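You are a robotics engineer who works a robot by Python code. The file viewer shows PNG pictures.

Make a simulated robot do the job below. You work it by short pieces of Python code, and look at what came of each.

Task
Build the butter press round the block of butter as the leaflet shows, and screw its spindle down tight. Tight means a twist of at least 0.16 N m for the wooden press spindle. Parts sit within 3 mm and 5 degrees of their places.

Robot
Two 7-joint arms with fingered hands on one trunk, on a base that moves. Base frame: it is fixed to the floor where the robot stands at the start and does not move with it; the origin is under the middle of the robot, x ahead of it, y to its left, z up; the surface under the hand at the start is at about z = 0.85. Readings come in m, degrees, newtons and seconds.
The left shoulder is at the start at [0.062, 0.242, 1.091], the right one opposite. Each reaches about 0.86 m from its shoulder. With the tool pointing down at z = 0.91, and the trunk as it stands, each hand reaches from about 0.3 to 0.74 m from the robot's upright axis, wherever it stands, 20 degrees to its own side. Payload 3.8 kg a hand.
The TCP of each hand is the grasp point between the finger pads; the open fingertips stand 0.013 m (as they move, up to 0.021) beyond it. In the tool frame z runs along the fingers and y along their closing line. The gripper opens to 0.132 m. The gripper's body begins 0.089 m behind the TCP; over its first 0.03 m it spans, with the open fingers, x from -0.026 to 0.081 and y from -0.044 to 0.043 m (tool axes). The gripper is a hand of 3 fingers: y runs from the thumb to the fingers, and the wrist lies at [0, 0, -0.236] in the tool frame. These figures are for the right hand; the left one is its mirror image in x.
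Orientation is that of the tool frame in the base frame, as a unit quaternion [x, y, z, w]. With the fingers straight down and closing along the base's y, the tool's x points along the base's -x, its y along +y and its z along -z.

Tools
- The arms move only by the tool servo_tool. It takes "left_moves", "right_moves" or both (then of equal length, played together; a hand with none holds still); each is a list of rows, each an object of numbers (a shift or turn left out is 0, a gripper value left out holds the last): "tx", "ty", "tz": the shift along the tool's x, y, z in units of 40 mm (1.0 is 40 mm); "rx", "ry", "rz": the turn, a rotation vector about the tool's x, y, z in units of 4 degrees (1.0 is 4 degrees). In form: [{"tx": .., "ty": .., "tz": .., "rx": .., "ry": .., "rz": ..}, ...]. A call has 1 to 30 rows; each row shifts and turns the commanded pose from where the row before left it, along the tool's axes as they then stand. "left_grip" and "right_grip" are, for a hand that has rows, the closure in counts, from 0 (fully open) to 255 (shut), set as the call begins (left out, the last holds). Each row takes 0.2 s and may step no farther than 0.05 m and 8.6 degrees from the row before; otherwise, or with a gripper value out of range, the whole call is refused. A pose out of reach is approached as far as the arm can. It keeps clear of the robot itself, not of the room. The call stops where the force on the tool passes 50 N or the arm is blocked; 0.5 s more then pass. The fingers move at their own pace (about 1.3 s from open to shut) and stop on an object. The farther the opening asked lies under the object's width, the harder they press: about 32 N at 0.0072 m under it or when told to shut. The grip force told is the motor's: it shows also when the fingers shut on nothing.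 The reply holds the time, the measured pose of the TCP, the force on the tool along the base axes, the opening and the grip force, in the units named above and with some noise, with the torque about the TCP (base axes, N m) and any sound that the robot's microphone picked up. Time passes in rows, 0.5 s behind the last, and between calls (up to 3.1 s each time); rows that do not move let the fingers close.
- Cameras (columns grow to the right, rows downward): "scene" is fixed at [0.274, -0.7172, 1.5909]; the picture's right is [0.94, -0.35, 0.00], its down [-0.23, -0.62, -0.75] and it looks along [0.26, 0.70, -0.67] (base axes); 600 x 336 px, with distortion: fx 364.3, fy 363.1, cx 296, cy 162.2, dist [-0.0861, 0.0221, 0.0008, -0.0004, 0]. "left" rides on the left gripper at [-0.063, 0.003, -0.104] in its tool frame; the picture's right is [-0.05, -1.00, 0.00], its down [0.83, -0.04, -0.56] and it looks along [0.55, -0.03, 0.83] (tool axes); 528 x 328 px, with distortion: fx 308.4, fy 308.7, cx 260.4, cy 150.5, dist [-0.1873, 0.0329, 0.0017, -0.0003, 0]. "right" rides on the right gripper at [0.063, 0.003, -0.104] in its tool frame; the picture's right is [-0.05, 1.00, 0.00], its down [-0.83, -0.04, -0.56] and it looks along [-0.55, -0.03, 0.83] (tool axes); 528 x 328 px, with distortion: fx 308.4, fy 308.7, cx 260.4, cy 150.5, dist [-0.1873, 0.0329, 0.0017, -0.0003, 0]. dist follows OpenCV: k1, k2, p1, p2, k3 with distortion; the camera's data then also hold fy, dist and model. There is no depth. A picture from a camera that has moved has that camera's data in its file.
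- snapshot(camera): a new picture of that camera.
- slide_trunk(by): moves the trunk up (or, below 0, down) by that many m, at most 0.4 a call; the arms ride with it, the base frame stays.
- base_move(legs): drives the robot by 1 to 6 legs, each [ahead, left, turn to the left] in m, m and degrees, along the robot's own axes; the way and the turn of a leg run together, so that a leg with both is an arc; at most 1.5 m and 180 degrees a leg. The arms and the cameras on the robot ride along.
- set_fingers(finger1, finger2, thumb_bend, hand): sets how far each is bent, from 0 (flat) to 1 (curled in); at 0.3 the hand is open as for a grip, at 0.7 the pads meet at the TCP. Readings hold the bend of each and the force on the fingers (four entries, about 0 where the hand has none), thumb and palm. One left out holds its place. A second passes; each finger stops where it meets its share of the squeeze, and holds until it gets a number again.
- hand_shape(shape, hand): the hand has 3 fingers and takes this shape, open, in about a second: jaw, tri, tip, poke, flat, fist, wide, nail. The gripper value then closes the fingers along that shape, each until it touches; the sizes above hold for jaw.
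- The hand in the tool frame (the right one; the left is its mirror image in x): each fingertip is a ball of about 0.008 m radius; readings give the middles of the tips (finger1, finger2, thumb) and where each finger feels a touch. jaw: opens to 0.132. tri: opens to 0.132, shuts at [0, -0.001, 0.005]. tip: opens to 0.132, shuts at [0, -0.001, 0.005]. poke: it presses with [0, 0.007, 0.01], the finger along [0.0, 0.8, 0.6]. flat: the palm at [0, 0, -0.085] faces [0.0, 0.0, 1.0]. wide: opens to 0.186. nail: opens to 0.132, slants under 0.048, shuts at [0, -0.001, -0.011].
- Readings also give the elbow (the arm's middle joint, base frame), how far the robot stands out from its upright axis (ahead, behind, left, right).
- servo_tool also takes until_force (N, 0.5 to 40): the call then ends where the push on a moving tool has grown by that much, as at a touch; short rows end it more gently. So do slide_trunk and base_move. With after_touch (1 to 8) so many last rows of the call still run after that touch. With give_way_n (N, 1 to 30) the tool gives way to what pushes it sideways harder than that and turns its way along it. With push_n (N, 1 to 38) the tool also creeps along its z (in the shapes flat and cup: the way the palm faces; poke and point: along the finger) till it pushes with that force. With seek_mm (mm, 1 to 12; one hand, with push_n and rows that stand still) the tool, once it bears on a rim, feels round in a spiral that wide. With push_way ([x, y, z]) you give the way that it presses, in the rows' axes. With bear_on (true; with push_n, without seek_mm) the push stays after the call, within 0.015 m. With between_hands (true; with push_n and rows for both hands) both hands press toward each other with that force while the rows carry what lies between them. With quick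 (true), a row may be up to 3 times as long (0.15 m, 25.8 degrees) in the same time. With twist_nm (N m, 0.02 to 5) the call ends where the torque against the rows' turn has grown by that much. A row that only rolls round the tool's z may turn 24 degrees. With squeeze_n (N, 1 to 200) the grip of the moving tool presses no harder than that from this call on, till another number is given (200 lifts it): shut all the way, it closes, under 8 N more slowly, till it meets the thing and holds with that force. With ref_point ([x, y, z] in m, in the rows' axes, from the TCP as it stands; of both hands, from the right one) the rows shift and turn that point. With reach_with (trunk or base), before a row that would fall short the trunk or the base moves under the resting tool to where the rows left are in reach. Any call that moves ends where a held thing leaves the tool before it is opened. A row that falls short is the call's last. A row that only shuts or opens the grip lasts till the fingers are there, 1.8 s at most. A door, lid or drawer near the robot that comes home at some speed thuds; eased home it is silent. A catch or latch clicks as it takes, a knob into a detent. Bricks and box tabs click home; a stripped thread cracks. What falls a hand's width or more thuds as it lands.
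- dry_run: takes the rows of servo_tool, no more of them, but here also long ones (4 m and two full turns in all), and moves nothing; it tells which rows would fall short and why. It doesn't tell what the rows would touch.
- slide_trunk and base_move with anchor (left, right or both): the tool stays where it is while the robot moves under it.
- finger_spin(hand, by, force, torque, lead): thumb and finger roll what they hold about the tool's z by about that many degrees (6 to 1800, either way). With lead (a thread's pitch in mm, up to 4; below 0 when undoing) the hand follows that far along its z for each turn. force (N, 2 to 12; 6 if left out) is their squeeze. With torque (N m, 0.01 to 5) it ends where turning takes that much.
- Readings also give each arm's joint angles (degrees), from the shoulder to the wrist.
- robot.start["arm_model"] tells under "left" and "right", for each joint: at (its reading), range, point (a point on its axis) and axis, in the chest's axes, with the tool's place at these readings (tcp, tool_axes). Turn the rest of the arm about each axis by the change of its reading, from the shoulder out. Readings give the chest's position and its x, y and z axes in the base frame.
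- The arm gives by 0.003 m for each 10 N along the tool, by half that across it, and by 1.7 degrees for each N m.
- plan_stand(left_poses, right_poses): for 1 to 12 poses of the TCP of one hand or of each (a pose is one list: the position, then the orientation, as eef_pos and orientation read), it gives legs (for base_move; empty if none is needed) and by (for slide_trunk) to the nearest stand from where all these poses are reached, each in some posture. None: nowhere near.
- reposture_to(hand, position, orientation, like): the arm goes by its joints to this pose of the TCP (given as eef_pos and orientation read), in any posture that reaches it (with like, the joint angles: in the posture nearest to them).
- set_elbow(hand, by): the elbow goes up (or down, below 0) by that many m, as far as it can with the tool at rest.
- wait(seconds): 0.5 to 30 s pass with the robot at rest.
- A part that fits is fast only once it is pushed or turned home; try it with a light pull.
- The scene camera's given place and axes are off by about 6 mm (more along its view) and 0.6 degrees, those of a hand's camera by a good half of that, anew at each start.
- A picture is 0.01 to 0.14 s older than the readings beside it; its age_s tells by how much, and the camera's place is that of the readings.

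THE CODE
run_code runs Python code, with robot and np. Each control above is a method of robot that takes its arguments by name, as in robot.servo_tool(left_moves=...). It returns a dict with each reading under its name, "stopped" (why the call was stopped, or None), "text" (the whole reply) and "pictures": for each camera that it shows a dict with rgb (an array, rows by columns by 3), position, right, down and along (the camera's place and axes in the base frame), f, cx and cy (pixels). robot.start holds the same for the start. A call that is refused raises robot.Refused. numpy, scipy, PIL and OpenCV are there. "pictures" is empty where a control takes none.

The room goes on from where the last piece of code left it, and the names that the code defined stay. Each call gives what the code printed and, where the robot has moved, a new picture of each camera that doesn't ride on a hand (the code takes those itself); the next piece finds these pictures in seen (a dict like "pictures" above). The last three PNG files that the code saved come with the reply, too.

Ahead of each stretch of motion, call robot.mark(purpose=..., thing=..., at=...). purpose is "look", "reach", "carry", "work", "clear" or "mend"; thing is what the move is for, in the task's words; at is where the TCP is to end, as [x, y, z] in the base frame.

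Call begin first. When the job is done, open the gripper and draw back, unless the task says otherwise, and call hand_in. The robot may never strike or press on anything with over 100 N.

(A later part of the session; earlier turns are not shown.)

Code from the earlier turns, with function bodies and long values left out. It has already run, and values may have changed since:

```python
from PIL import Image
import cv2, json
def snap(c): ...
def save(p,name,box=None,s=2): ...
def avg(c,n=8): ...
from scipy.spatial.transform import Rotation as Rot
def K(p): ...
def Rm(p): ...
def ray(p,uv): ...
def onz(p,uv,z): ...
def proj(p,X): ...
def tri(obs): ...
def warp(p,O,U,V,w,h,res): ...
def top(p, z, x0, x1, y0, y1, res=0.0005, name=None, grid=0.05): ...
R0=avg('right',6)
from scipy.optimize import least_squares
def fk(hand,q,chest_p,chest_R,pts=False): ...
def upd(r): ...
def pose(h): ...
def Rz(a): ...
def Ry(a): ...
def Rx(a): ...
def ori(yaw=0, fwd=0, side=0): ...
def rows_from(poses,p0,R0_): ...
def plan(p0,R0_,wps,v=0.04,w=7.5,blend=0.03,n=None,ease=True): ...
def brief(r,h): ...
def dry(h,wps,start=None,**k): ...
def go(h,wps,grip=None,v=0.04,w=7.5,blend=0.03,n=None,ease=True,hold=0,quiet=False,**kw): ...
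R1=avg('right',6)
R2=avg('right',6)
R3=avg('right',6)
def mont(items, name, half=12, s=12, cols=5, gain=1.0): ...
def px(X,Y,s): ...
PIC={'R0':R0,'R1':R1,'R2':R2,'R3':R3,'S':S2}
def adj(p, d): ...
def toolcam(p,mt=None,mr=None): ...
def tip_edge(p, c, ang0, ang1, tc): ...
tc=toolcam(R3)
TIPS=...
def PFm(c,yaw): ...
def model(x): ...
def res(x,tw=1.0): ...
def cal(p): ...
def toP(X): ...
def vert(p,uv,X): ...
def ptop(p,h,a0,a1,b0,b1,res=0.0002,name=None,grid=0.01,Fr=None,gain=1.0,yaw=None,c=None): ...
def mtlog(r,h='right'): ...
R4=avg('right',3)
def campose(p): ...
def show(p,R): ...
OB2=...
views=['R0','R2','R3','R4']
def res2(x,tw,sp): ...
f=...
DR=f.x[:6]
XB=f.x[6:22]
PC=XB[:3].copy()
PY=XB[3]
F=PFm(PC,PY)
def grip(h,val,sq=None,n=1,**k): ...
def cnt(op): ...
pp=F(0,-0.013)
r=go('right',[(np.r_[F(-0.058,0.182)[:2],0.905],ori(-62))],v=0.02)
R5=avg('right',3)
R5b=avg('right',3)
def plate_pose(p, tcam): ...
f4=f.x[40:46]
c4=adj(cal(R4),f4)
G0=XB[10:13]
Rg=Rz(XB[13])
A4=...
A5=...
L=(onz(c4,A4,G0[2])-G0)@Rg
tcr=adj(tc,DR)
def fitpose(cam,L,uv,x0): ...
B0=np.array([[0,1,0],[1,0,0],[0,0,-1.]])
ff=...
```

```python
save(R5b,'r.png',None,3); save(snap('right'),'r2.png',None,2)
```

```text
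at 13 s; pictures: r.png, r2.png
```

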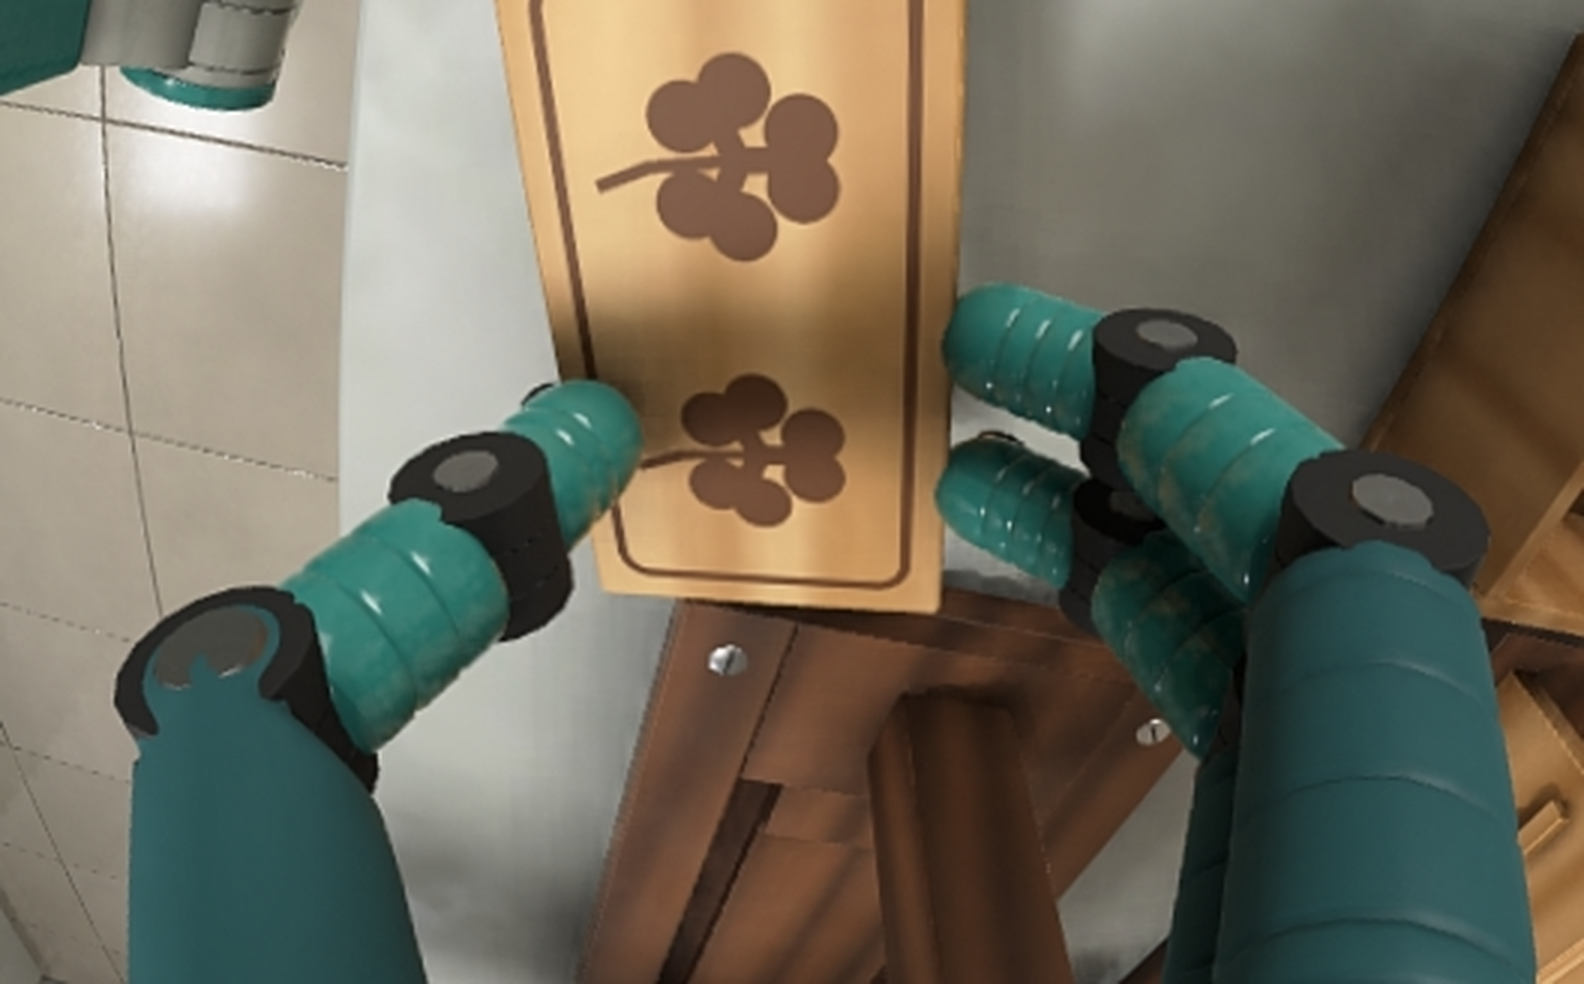

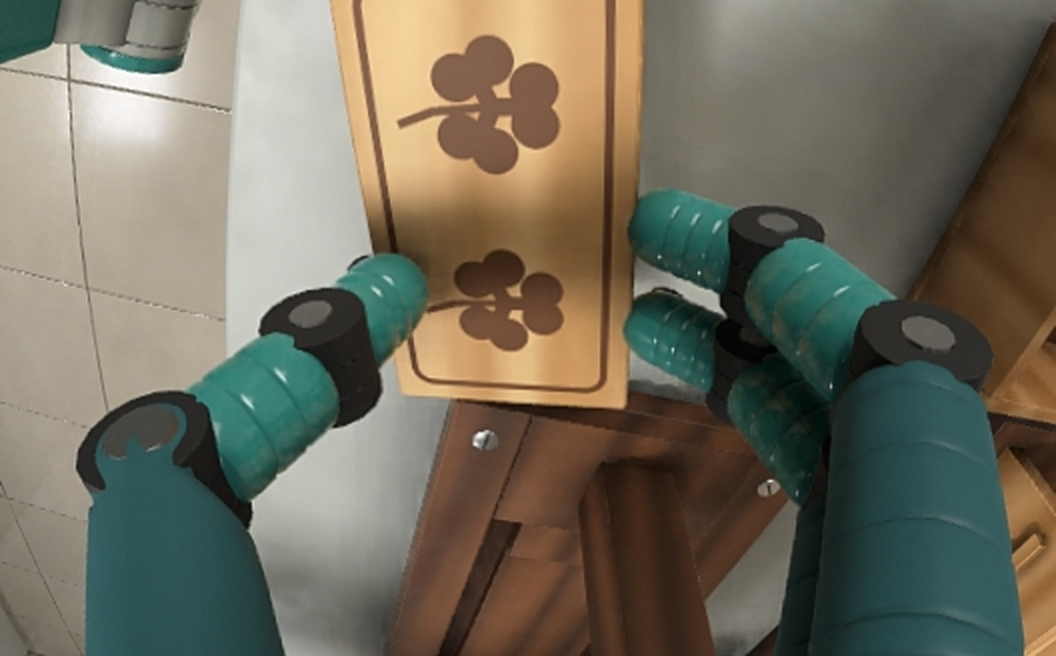

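```python
def W(a,b,z): return np.r_[F(a,b)[:2],z]
# plate (top centre) in the tool frame
pl_t=ff.x[:3].copy(); pl_R=Rot.from_rotvec(ff.x[3:]).as_matrix()@B0
def tool_for(obj_t,obj_R,X,Rw):
    R=Rw@obj_R.T; return np.array(X)-R@obj_t,R
pT,RT=tool_for(pl_t,pl_R,F(0,0,0.021),Rz(PY)); show(pT,RT); print(toP(pT))
r=go('right',[(W(-0.092,0.14,0.905),ori(-70)),(W(-0.092,0.015,0.905),ori(-80)),(W(-0.06,-0.015,0.905),ori(-80,0,-3)),(pT,RT)],v=0.025,blend=0.015)
R6=avg('right',3); save(R6,'r.png',None,3); print(r['right_fingertips'])
```

```text
[ 0.5095 -0.1511  0.8994] yaw -80.52 fwd -0.60 side -9.33
[ 0.00642723 -0.01547994  0.02746611]
right t=16.3 p=[ 0.5075 -0.1508  0.8998] yaw=-80.6 fwd=-0.5 side=-9.3 F=[0.0, -0.9, -0.8] M=[-0.01, -0.03, -0.04] open=0.0404 gf=13.7 ff=[5.5, 5.0, 0.0, 0.1, 12.0, 0.1] q=[114.5, 58.1, -84.3, 91.7, 107.2, -89.2, 47.9] elb=[0.3634, -0.3838, 1.1655] stopped=None
    ["right joints allow a turn about the tool's z of: [130.0, -220.0]"]
[[0.0114, 0.0276, 0.0049], [-0.0116, 0.0277, 0.0042], [0.0001, -0.0284, 0.0045]]
at 16 s; pictures: scene, r.png
```

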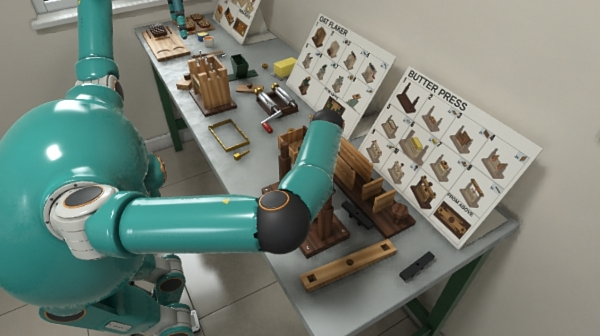

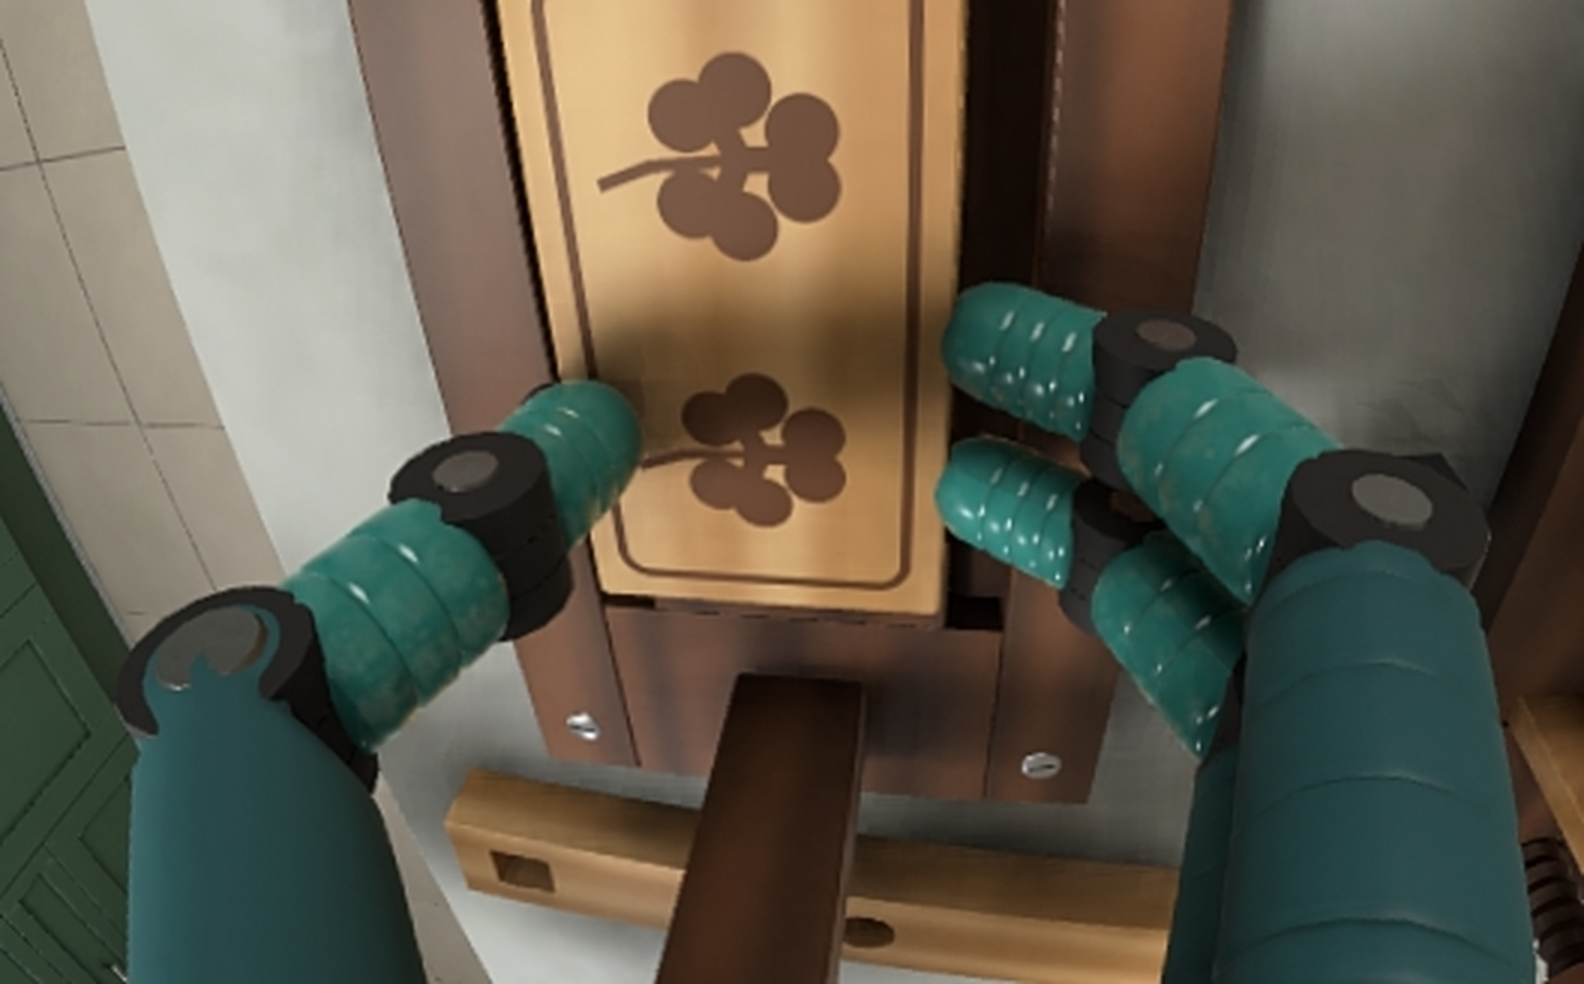

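```python
def localfit(p,obs,lines=(),sp=0.001,sr=0.002,calf=None,verbose=True):
    # obs: (world point, pixel); lines: (A,B,pixel). Returns the camera, corrected to agree with the model
    c=(calf or cal)(p)
    def rs(e):
        q=adj(c,e); r=list(e[:3]/sp)+list(e[3:]/sr)
        for X,uv in obs: r+=list((proj(q,X)[0]-uv)/0.5)
        for A,B,uv in lines:
            d=ray(q,uv)[0]; n=np.cross(A-q['position'],B-q['position']); n/=np.linalg.norm(n); r.append(d@n*308/0.5)
        return np.array(r)
    ff=least_squares(rs,np.zeros(6),x_scale=1e-3,loss='soft_l1'); q=adj(c,ff.x)
    if verbose: print('cam shift (press axes, mm)',((q['position']-c['position'])@Rz(PY)*1000).round(2),'rot',np.degrees(ff.x[3:]).round(2),'res',(ff.fun[6:]*0.5).round(1))
    return q
def tool_of(q,d=None,mt=None,mr=None):
    t=adj(toolcam(q,mt,mr),DR if d is None else d); R=Rm(q).T@Rm(t); return q['position']-R@t['position'],R
M=model(XB)
o6=[(M['sNR'],px(583,726,3)),(M['sFR'],px(1041,766,3)),(M['nOR'],px(606,604,3)),(M['nIR'],px(656,609,3)),(M['fIR'],px(944,628,3)),(M['fOR'],px(1001,631,3))]
l6=[(M['nOR'],M['nOL'],px(484,5,3)),(F(XB[8],0),F(XB[8],0.05),px(1047,5,3))]
q6=localfit(R6,o6,l6[:1])
mont([(R6,uv,'') for X,uv in o6]+[(R6,uv,'') for A,B,uv in l6],'m.png',half=10,s=12,cols=4)
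for q in (cal(R6),q6):
    p,R=tool_of(q); X=p+R@pl_t; print(toP(X)*1000, Rot.from_matrix(Rz(PY).T@R@pl_R).as_euler('ZYX',degrees=True))
    print(toP(onz(q,[px(604,591,3),px(940,613,3)],X[2]))*1000)
_=ptop(q6,0,-0.065,0.065,-0.13,0.06,0.00015,'t.png',gain=1.6)
```

```text
cam shift (press axes, mm) [ 2.12  1.05 -0.86] rot [-0.04 -0.01  0.05] res [-0.   0.9  0.1  0.3 -0.5  0.1  0.  -0.2 -0.2 -0.3  0.  -0.3 -1.3]
[-2.82245149  0.51627993 21.28949533] [-0.14087043  0.12547167  0.0487334 ]
[[-29.79784915 -48.5132307   21.28949533]
 [ 24.32114149 -48.51783139  21.28949533]]
[-0.71451177  1.49594713 20.45905985] [-0.18528734  0.11084117  0.00342435]
[[-27.74336546 -47.54192674  20.45905985]
 [ 26.3920699  -47.60096367  20.45905985]]
at 16 s; pictures: m.png, t.png
```

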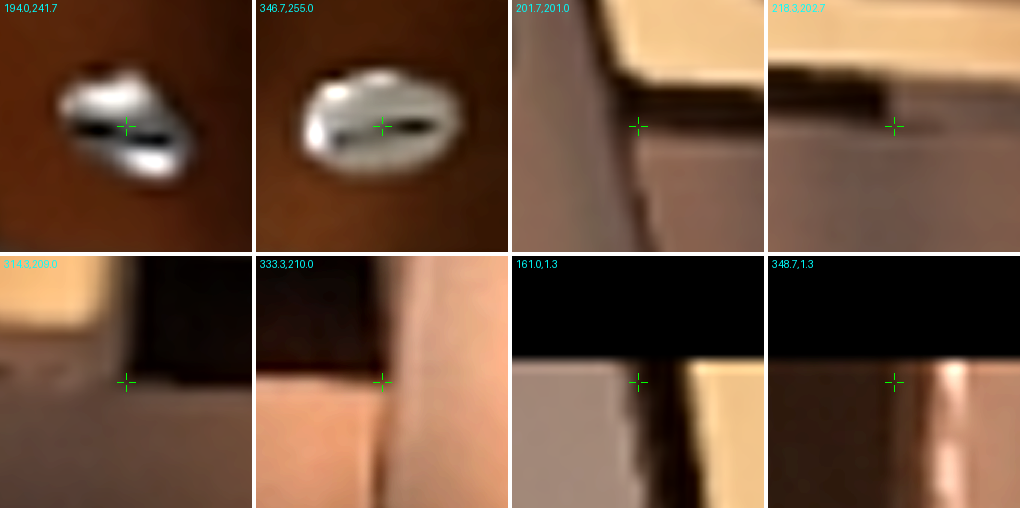

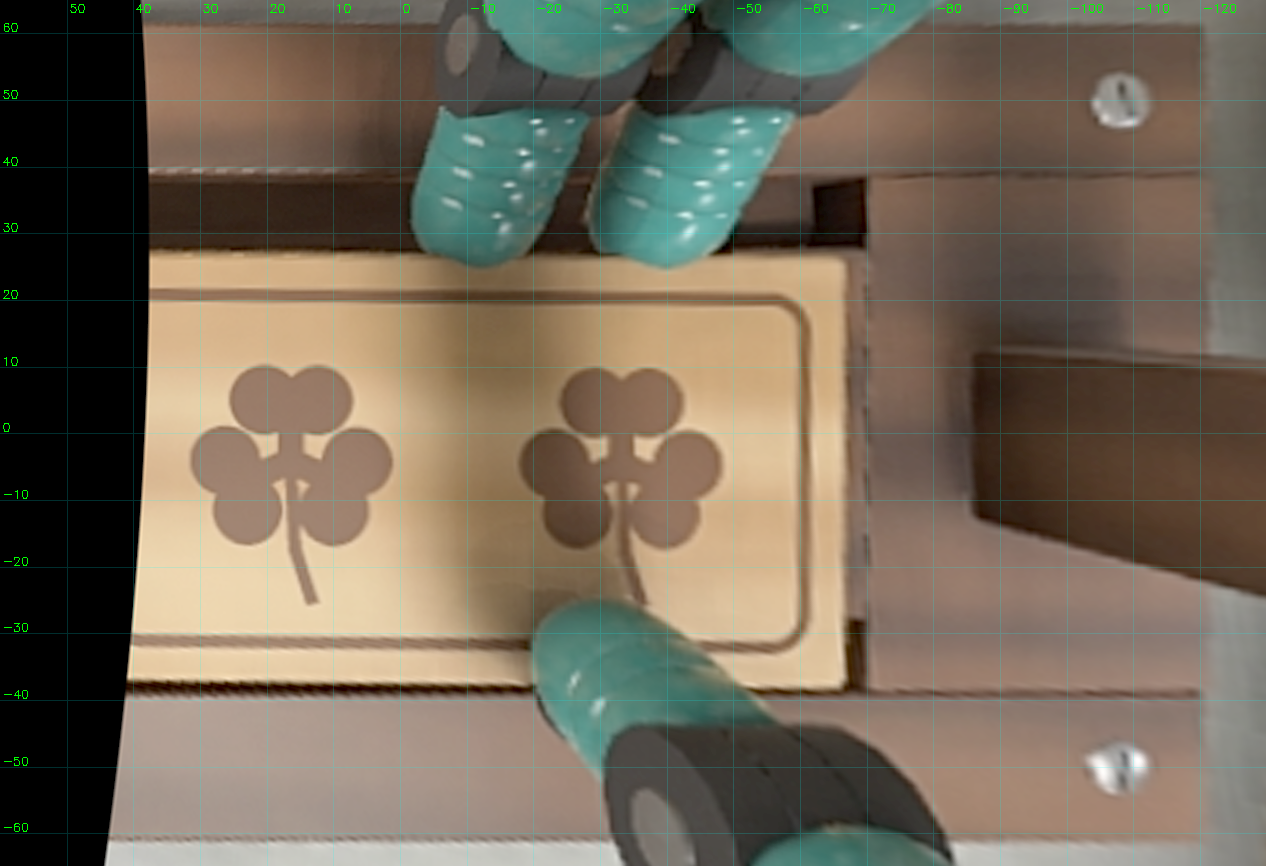

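```python
def dP(a,b,z): return Rz(PY)@np.array([a,b,z])/1000
def rel(h,ds,**k):
    p,R=pose(h); wps=[]
    for d in ds:
        if isinstance(d,tuple): p=p+d[0]; R=d[1]@R
        else: p=p+d
        wps.append((p,R))
    return go(h,wps,**k)
r=rel('right',[(dP(0.7,-1.5,-6),Rz(0.18)),dP(0,0,-10)],v=0.002,blend=0,ease=False,until_force=2.5)
R7=avg('right',3); save(R7,'r.png',None,3); print(r['right_fingertips'])
```

```text
right t=18.9 p=[ 0.509  -0.1523  0.8854] yaw=-80.5 fwd=-0.4 side=-9.2 F=[0.0, -0.2, 0.4] M=[-0.04, -0.03, 0.01] open=0.0408 gf=14.4 ff=[6.4, 6.1, 0.1, 0.0, 13.4, 0.0] q=[113.1, 57.7, -84.5, 91.7, 105.9, -88.0, 47.8] elb=[0.3665, -0.3795, 1.1546] stopped=stopped in row 9 (right hand): the force on the tool changed by as much as was asked; the commanded pose now lies on the row's line, as far along as the tool got
    ["right joints allow a turn about the tool's z of: [130.0, -220.0]", "stopped in row 9 (right hand): the force on the tool changed by as much as was asked; the commanded pose now lies on the row's line, as far along as the tool got"]
[[0.0114, 0.0276, 0.0049], [-0.0116, 0.0277, 0.0042], [-0.0006, -0.029, 0.0046]]
at 19 s; pictures: scene, r.png
```

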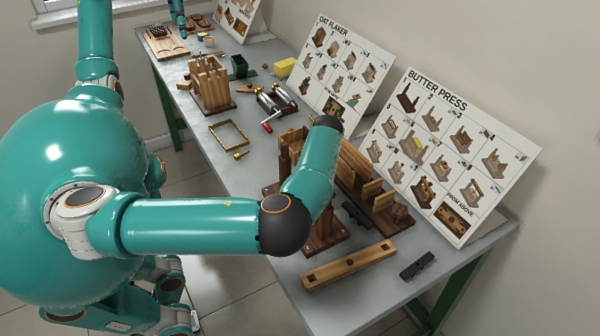

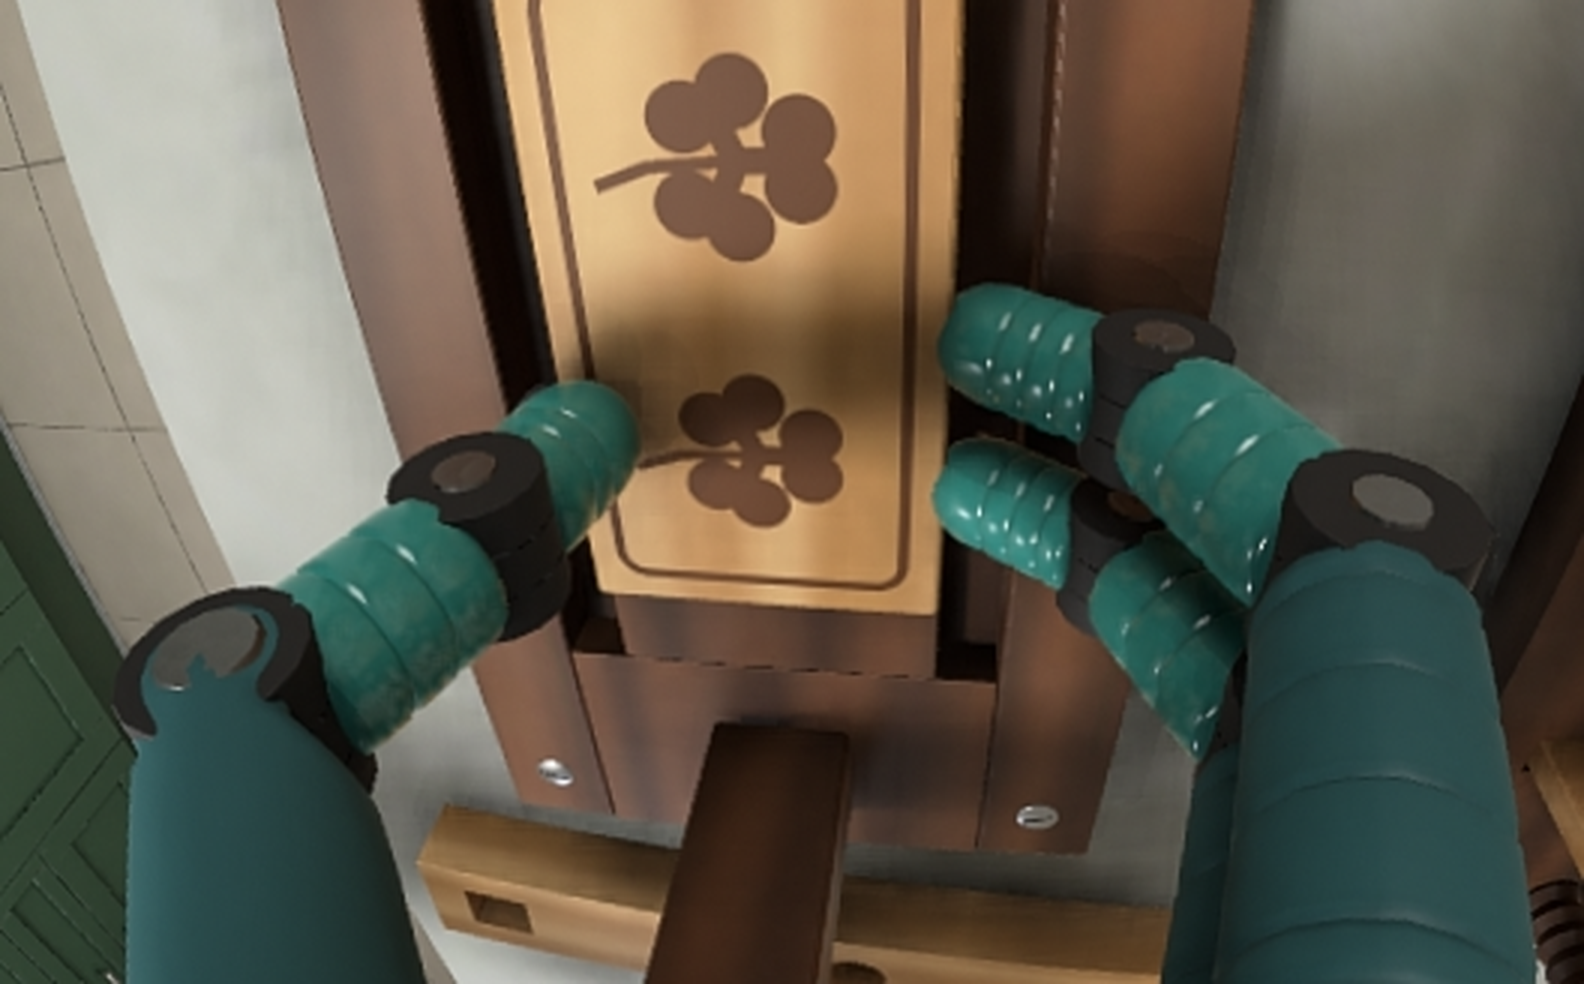

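```python
o7=[(M['sNR'],px(555,772,3)),(M['sFR'],px(1037,818,3)),(M['nOR'],px(573,652,3)),(M['nIR'],px(625,656,3)),(M['fIR'],px(935,679,3)),(M['fOR'],px(996,683,3))]
q7=localfit(R7,o7,[(M['nOR'],M['nOL'],px(417,5,3))])
A7=[px(596,186,3),px(637,464,3),px(601,592,3),px(936,615,3),px(731,55,3),px(741,262,3),px(838,188,3),px(750,375,3),px(763,528,3),px(843,473,3)]
ff=fitpose(tcr,L,A7,np.array([0.015,0,0.004,0,0,0])); p,R=tool_of(q7); X=p+R@ff.x[:3]
print(toP(X)*1000, Rot.from_matrix(Rz(PY).T@R@Rot.from_rotvec(ff.x[3:]).as_matrix()@B0).as_euler('ZYX',degrees=True))
_=ptop(q7,0.006,-0.045,0.045,-0.09,0.05,0.0001,'t.png',gain=1.6)
```

```text
cam shift (press axes, mm) [ 0.79  1.33 -1.5 ] rot [-0.06 -0.04  0.07] res [-0.4  1.3  0.3  0.3 -0.4 -0.1  0.5  0.1 -0.5 -0.3 -0.2 -0.5 -2.3]
[0.37886725 0.21585513 6.00076684] [-0.2433013  -0.21407057 -0.30482461]
at 19 s; pictures: t.png
```

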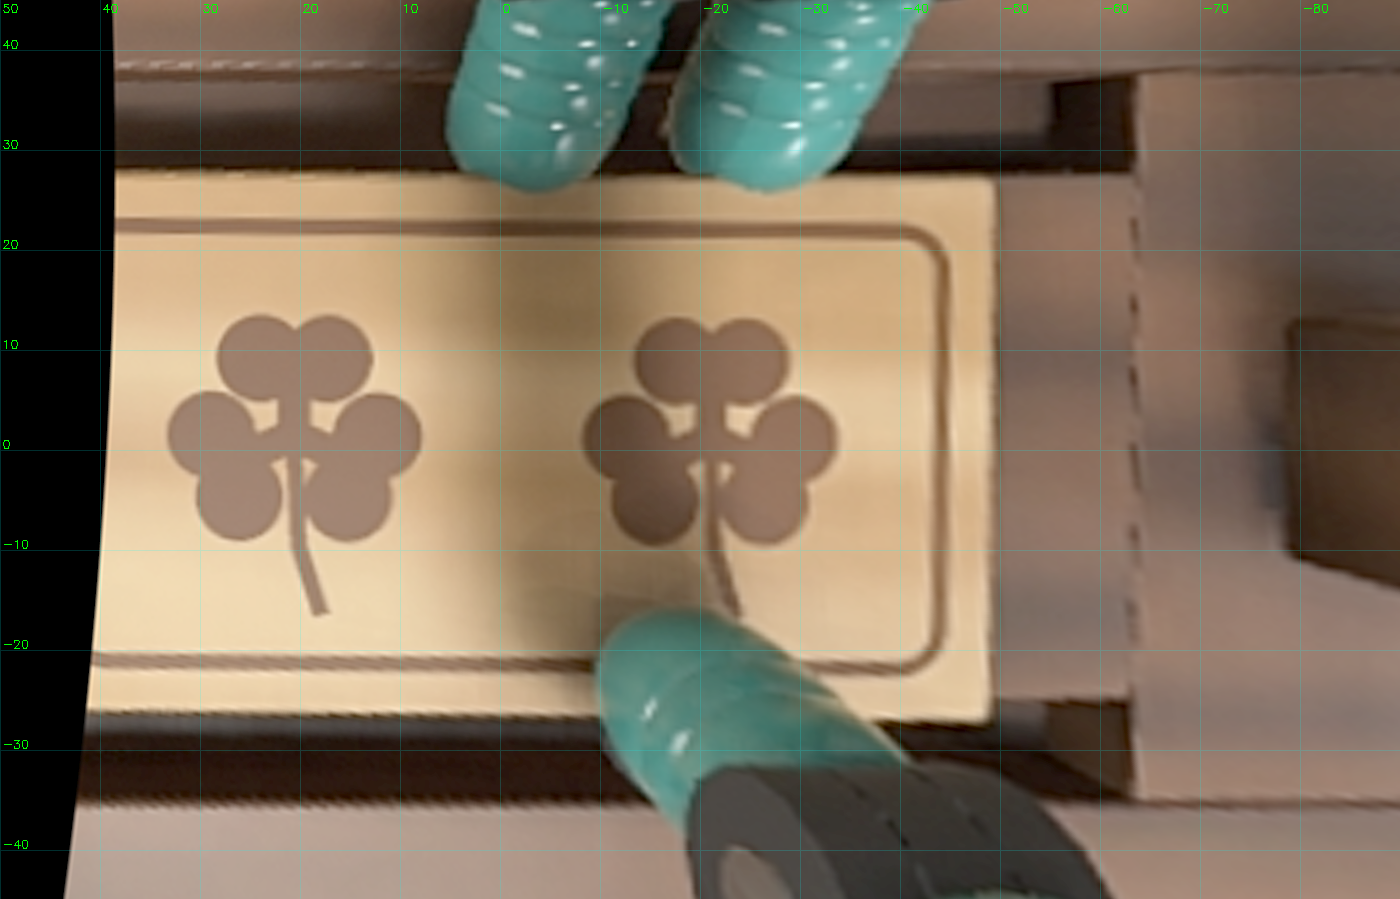

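```python
c0=adj(cal(R0),f.x[22:28]); c2=adj(cal(R2),f.x[28:34]); c3=adj(cal(R3),f.x[34:40]); c1=cal(R1)
def T(obs):
    X,e=tri(obs); print((toP(X)*1000).round(1),X.round(4),e); return X
T([(c1,px(1381,177,3)),(c2,px(1208,603,3))]); T([(c1,px(975,172,3)),(c2,px(903,756,3))])
print('end walls'); T([(c1,px(835,147,3)),(c2,px(820,770,3))]); T([(c1,px(673,154,3)),(c2,px(734,808,3))])
print('W1'); T([(c0,px(703,727,2.5)),(c2,px(1150,500,3))])
print('post'); T([(c0,px(300,517,2.5)),(c2,px(688,273,3))]); T([(c0,px(400,502,2.5)),(c2,px(764,222,3))]); T([(c0,px(350,648,2.5)),(c2,px(765,335,3))])
Image.fromarray(np.vstack([ptop(c,0.072,0.10,0.26,-0.16,0.16,0.0002,gain=1.2) for c in (c2,c1)])).save('t.png')
```

```text
[217.  138.1  60. ] [0.6907 0.0362 0.9319] [array([0.4, 0.9]), array([-0.7, -0.6])]
[ 2.174e+02 -1.000e-01  5.940e+01] [ 0.7147 -0.0999  0.9313] [array([-0.,  0.]), array([0., 0.])]
end walls
[215.4 -41.5  47.5] [ 0.7199 -0.141   0.9194] [array([0.1, 0.3]), array([-0.2, -0.1])]
[216.5 -91.7  45.5] [ 0.7295 -0.1902  0.9174] [array([-0. , -0.1]), array([0., 0.])]
W1
[160.6 139.9  57. ] [0.6349 0.0284 0.9289] [array([0.4, 0. ]), array([-0.4,  0.1])]
post
[-12.5  86.3 108.3] [ 0.4734 -0.054   0.9802] [array([0.2, 0.1]), array([-0.2, -0. ])]
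[-10.6 107.  106.2] [ 0.4718 -0.0333  0.9781] [array([-0.2, -0.1]), array([0.2, 0. ])]
[  2.1  97.3 130.4] [ 0.486  -0.0407  1.0023] [array([-0.3, -0.1]), array([0.2, 0. ])]
at 19 s; pictures: t.png
```

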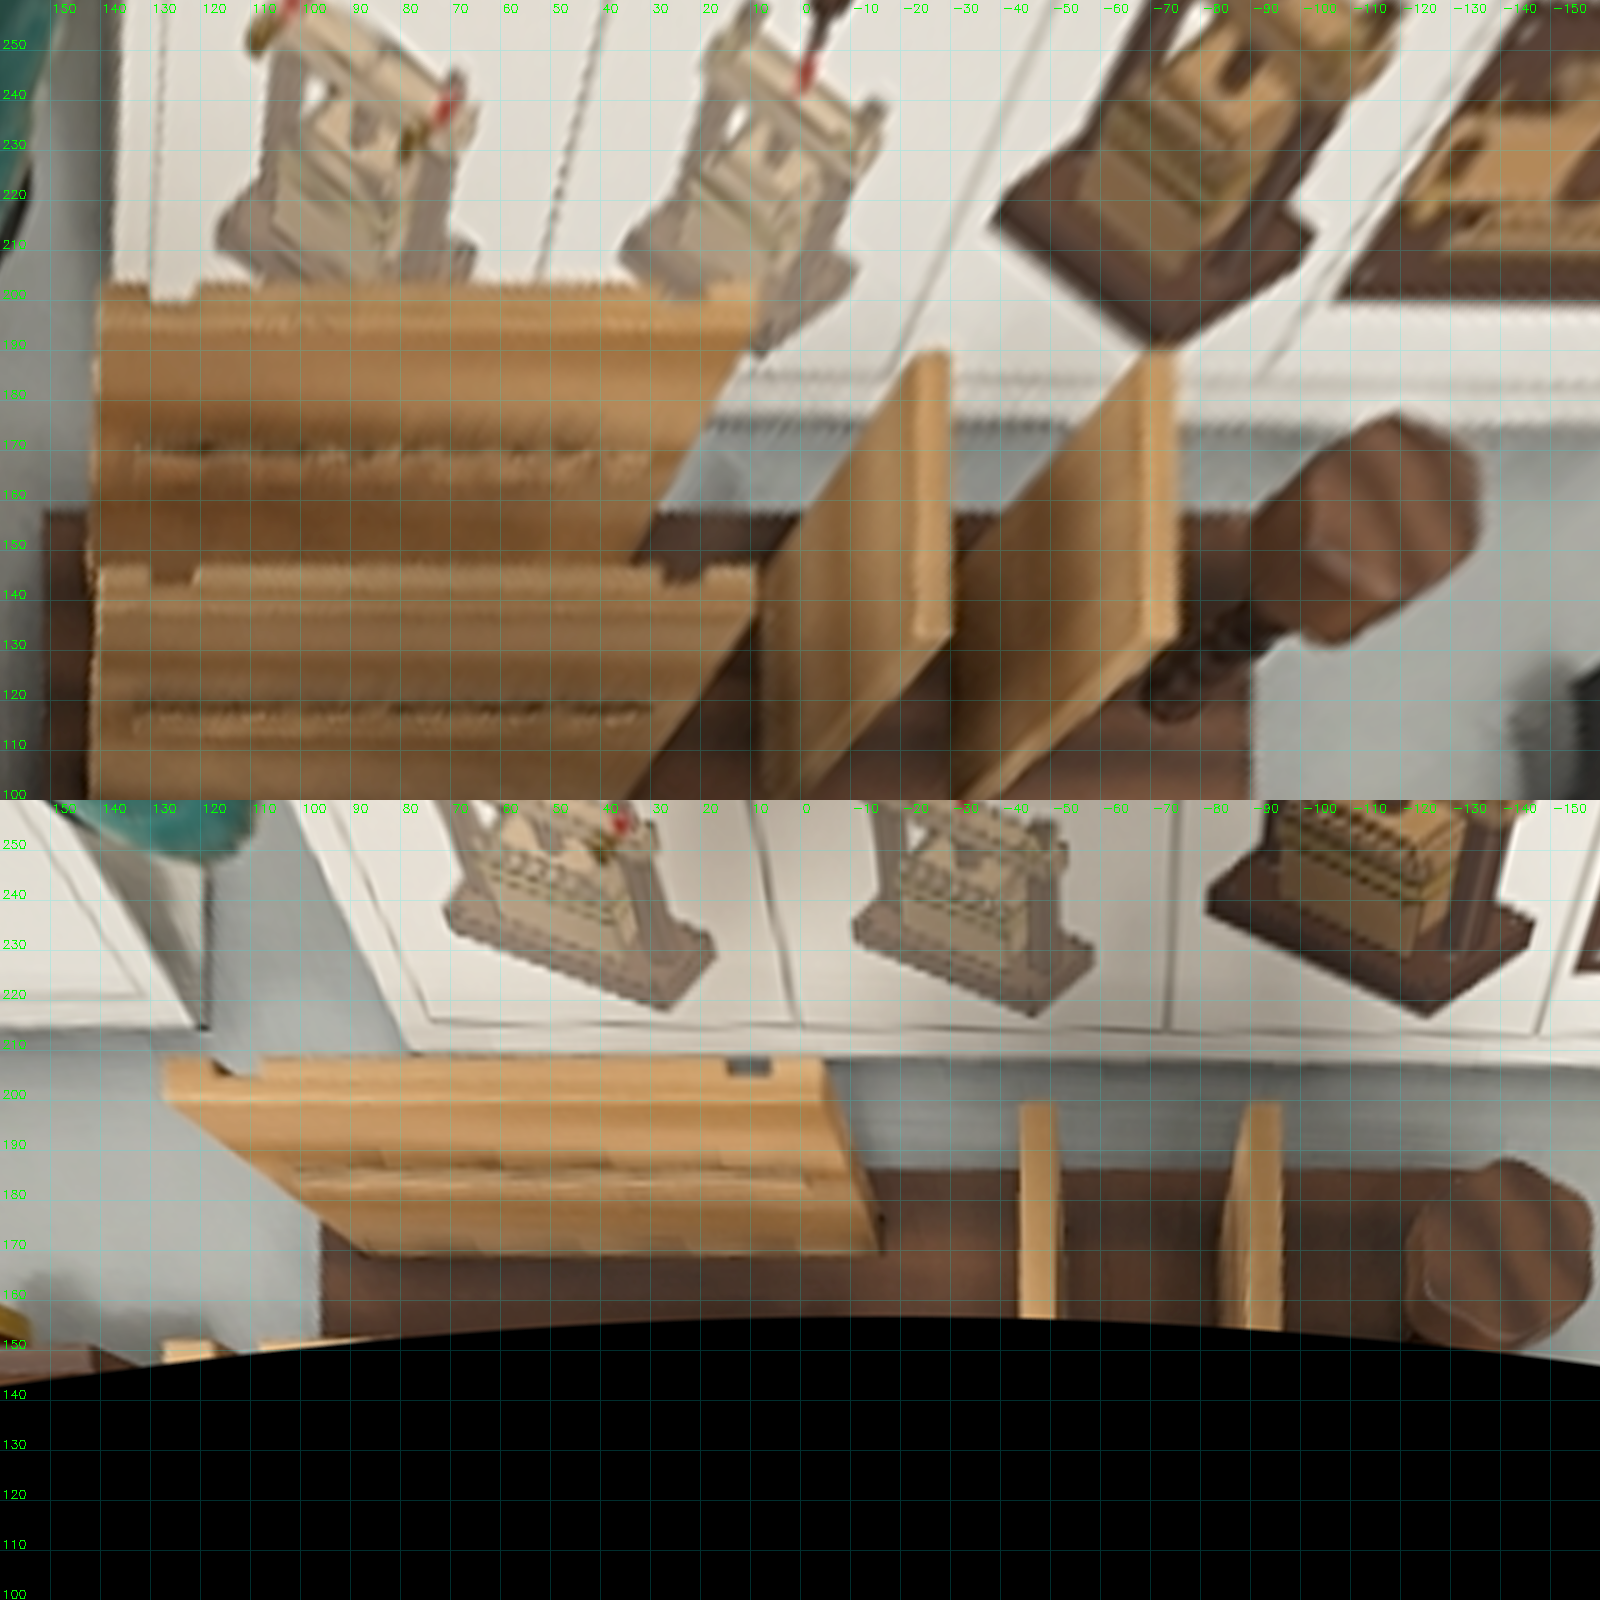

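```python
robot.mark(purpose='clear',thing='print plate',at=list(F(0.006,-0.015,0.04)))
r=rel('right',[dP(0,0,1.4)],quiet=True)
r=rel('right',[dP(0,0,3),dP(0,0,24)],grip=cnt(0.047),v=0.009,blend=0,ease=False)
R8=avg('right',3); save(R8,'r.png',None,3)
```

```text
right t=20.4 p=[ 0.5098 -0.1522  0.9159] yaw=-80.5 fwd=-0.4 side=-9.2 F=[-0.2, 0.4, -0.3] M=[0.05, 0.02, 0.0] open=0.0468 gf=0.1 ff=[0.0, 0.1, 0.0, 0.0, 0.0, 0.1] q=[115.2, 58.4, -83.0, 91.4, 107.7, -91.0, 47.8] elb=[0.3605, -0.3823, 1.1653] stopped=None
    ["right joints allow a turn about the tool's z of: [130.0, -220.0]"]
at 20 s; pictures: scene, r.png
```

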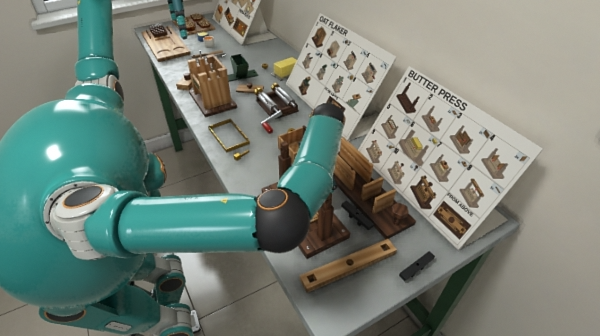

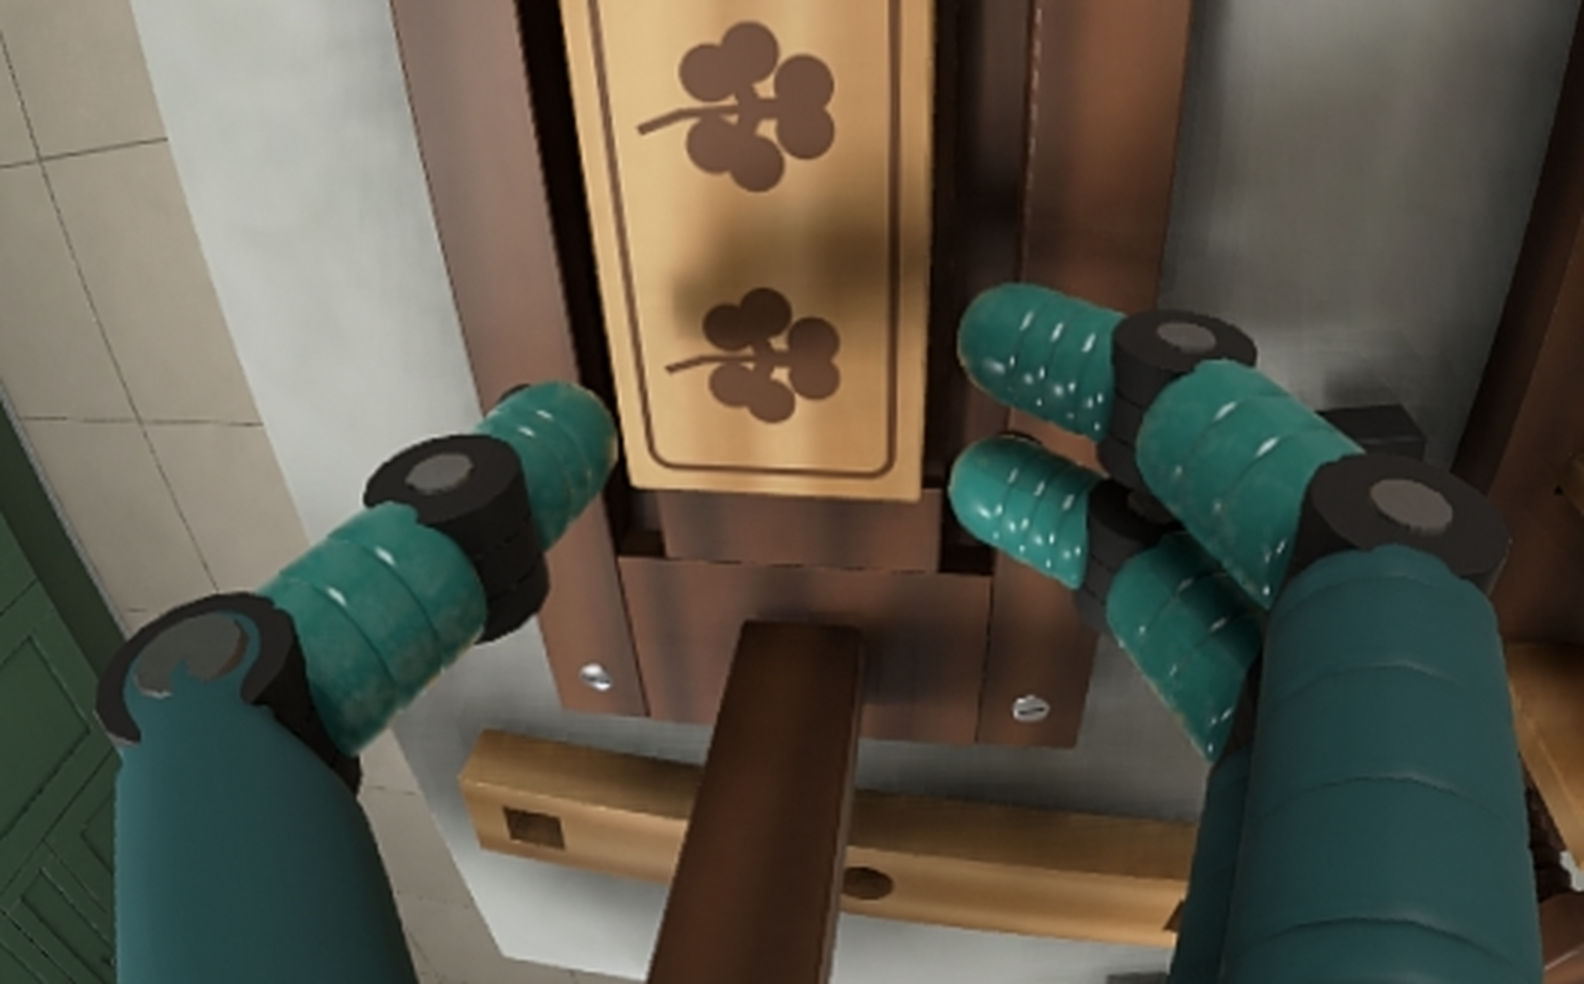

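```python
o8=[(M['sNR'],px(596,677,3)),(M['sFR'],px(1030,709,3)),(M['nOR'],px(618,555,3)),(M['nIR'],px(665,558,3)),(M['fIR'],px(940,572,3)),(M['fOR'],px(992,576,3))]
q8=localfit(R8,o8,[(M['nOR'],M['nOL'],px(515,5,3))])
print(toP(onz(q8,[px(631,486,3),px(920,501,3),px(559,3,3),px(936,3,3)],PC[2]+0.006))*1000)
_=ptop(q8,0.006,-0.045,0.045,-0.09,0.05,0.0001,'t.png',gain=1.6)
```

```text
cam shift (press axes, mm) [ 1.97  0.94 -0.41] rot [-0.04 -0.    0.06] res [-0.4  0.8  0.7  0.5 -0.3 -0.1  0.4 -0.1 -0.8 -0.1 -0.1 -0.6 -1. ]
[[-29.96418035 -47.80877642   6.        ]
 [ 23.77002149 -48.51115588   6.        ]
 [-29.1314546   37.69015746   6.        ]
 [ 24.96040114  34.99962706   6.        ]]
at 20 s; pictures: t.png
```

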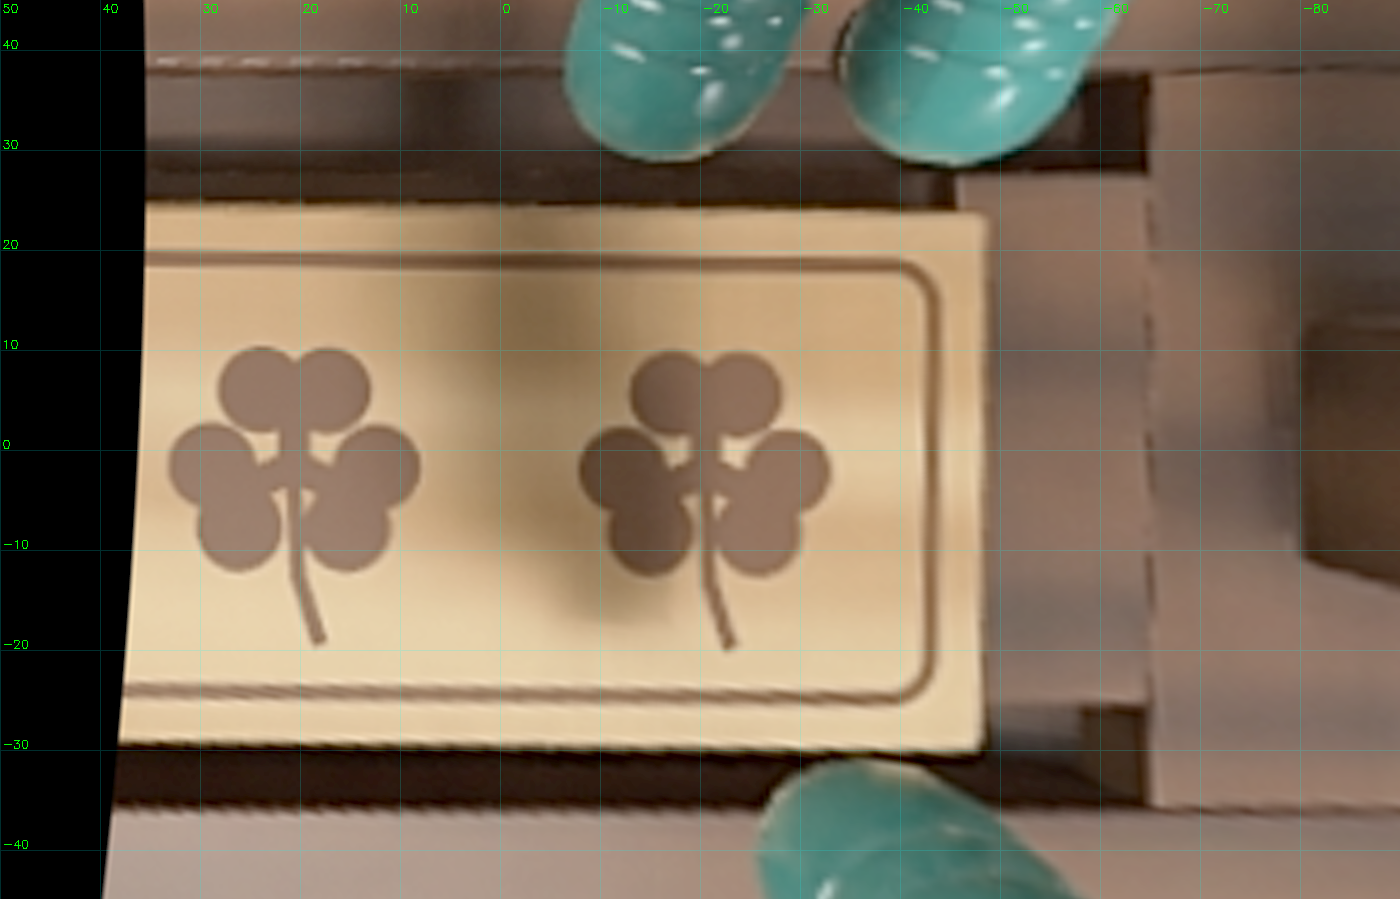

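```python
YL=PY-90
def Fm(a,b,h): return F(a/1000,b/1000,h/1000)
robot.mark(purpose='reach',thing='first long wall in the rack',at=list(Fm(156,69,50)))
wp=[(Fm(20,-12,80),ori(YL,0,-5)),(Fm(100,25,100),ori(YL)),(Fm(156,69,95),ori(YL)),(Fm(156,69,82),ori(YL))]
dry('right',wp)
r=go('right',wp,grip=cnt(0.04),blend=0.015)
R9=avg('right',4); save(R9,'r.png',None,3)
_=ptop(cal(R9),0.058,0.12,0.24,-0.12,0.13,0.00017,'t.png',gain=1.2)
```

```text
7 every row is in reach
right fingertips at the last pose, as now bent (base frame): [[0.67, -0.025, 0.947], [0.674, -0.048, 0.947], [0.61, -0.047, 0.948]]
right t=22.3 p=[ 0.6418 -0.0436  0.9528] yaw=-80.2 fwd=-0.1 side=-0.4 F=[0.0, 0.5, -0.3] M=[0.03, 0.01, 0.0] open=0.0398 gf=0.0 ff=[0.0, 0.1, 0.0, 0.1, 0.0, 0.0] q=[121.5, 27.7, -81.6, 41.6, 101.1, -93.5, 30.4] elb=[0.3981, -0.2139, 1.1649] stopped=None
    ["right joints allow a turn about the tool's z of: [140.0, -200.0]"]
at 22 s; pictures: scene, r.png, t.png
```

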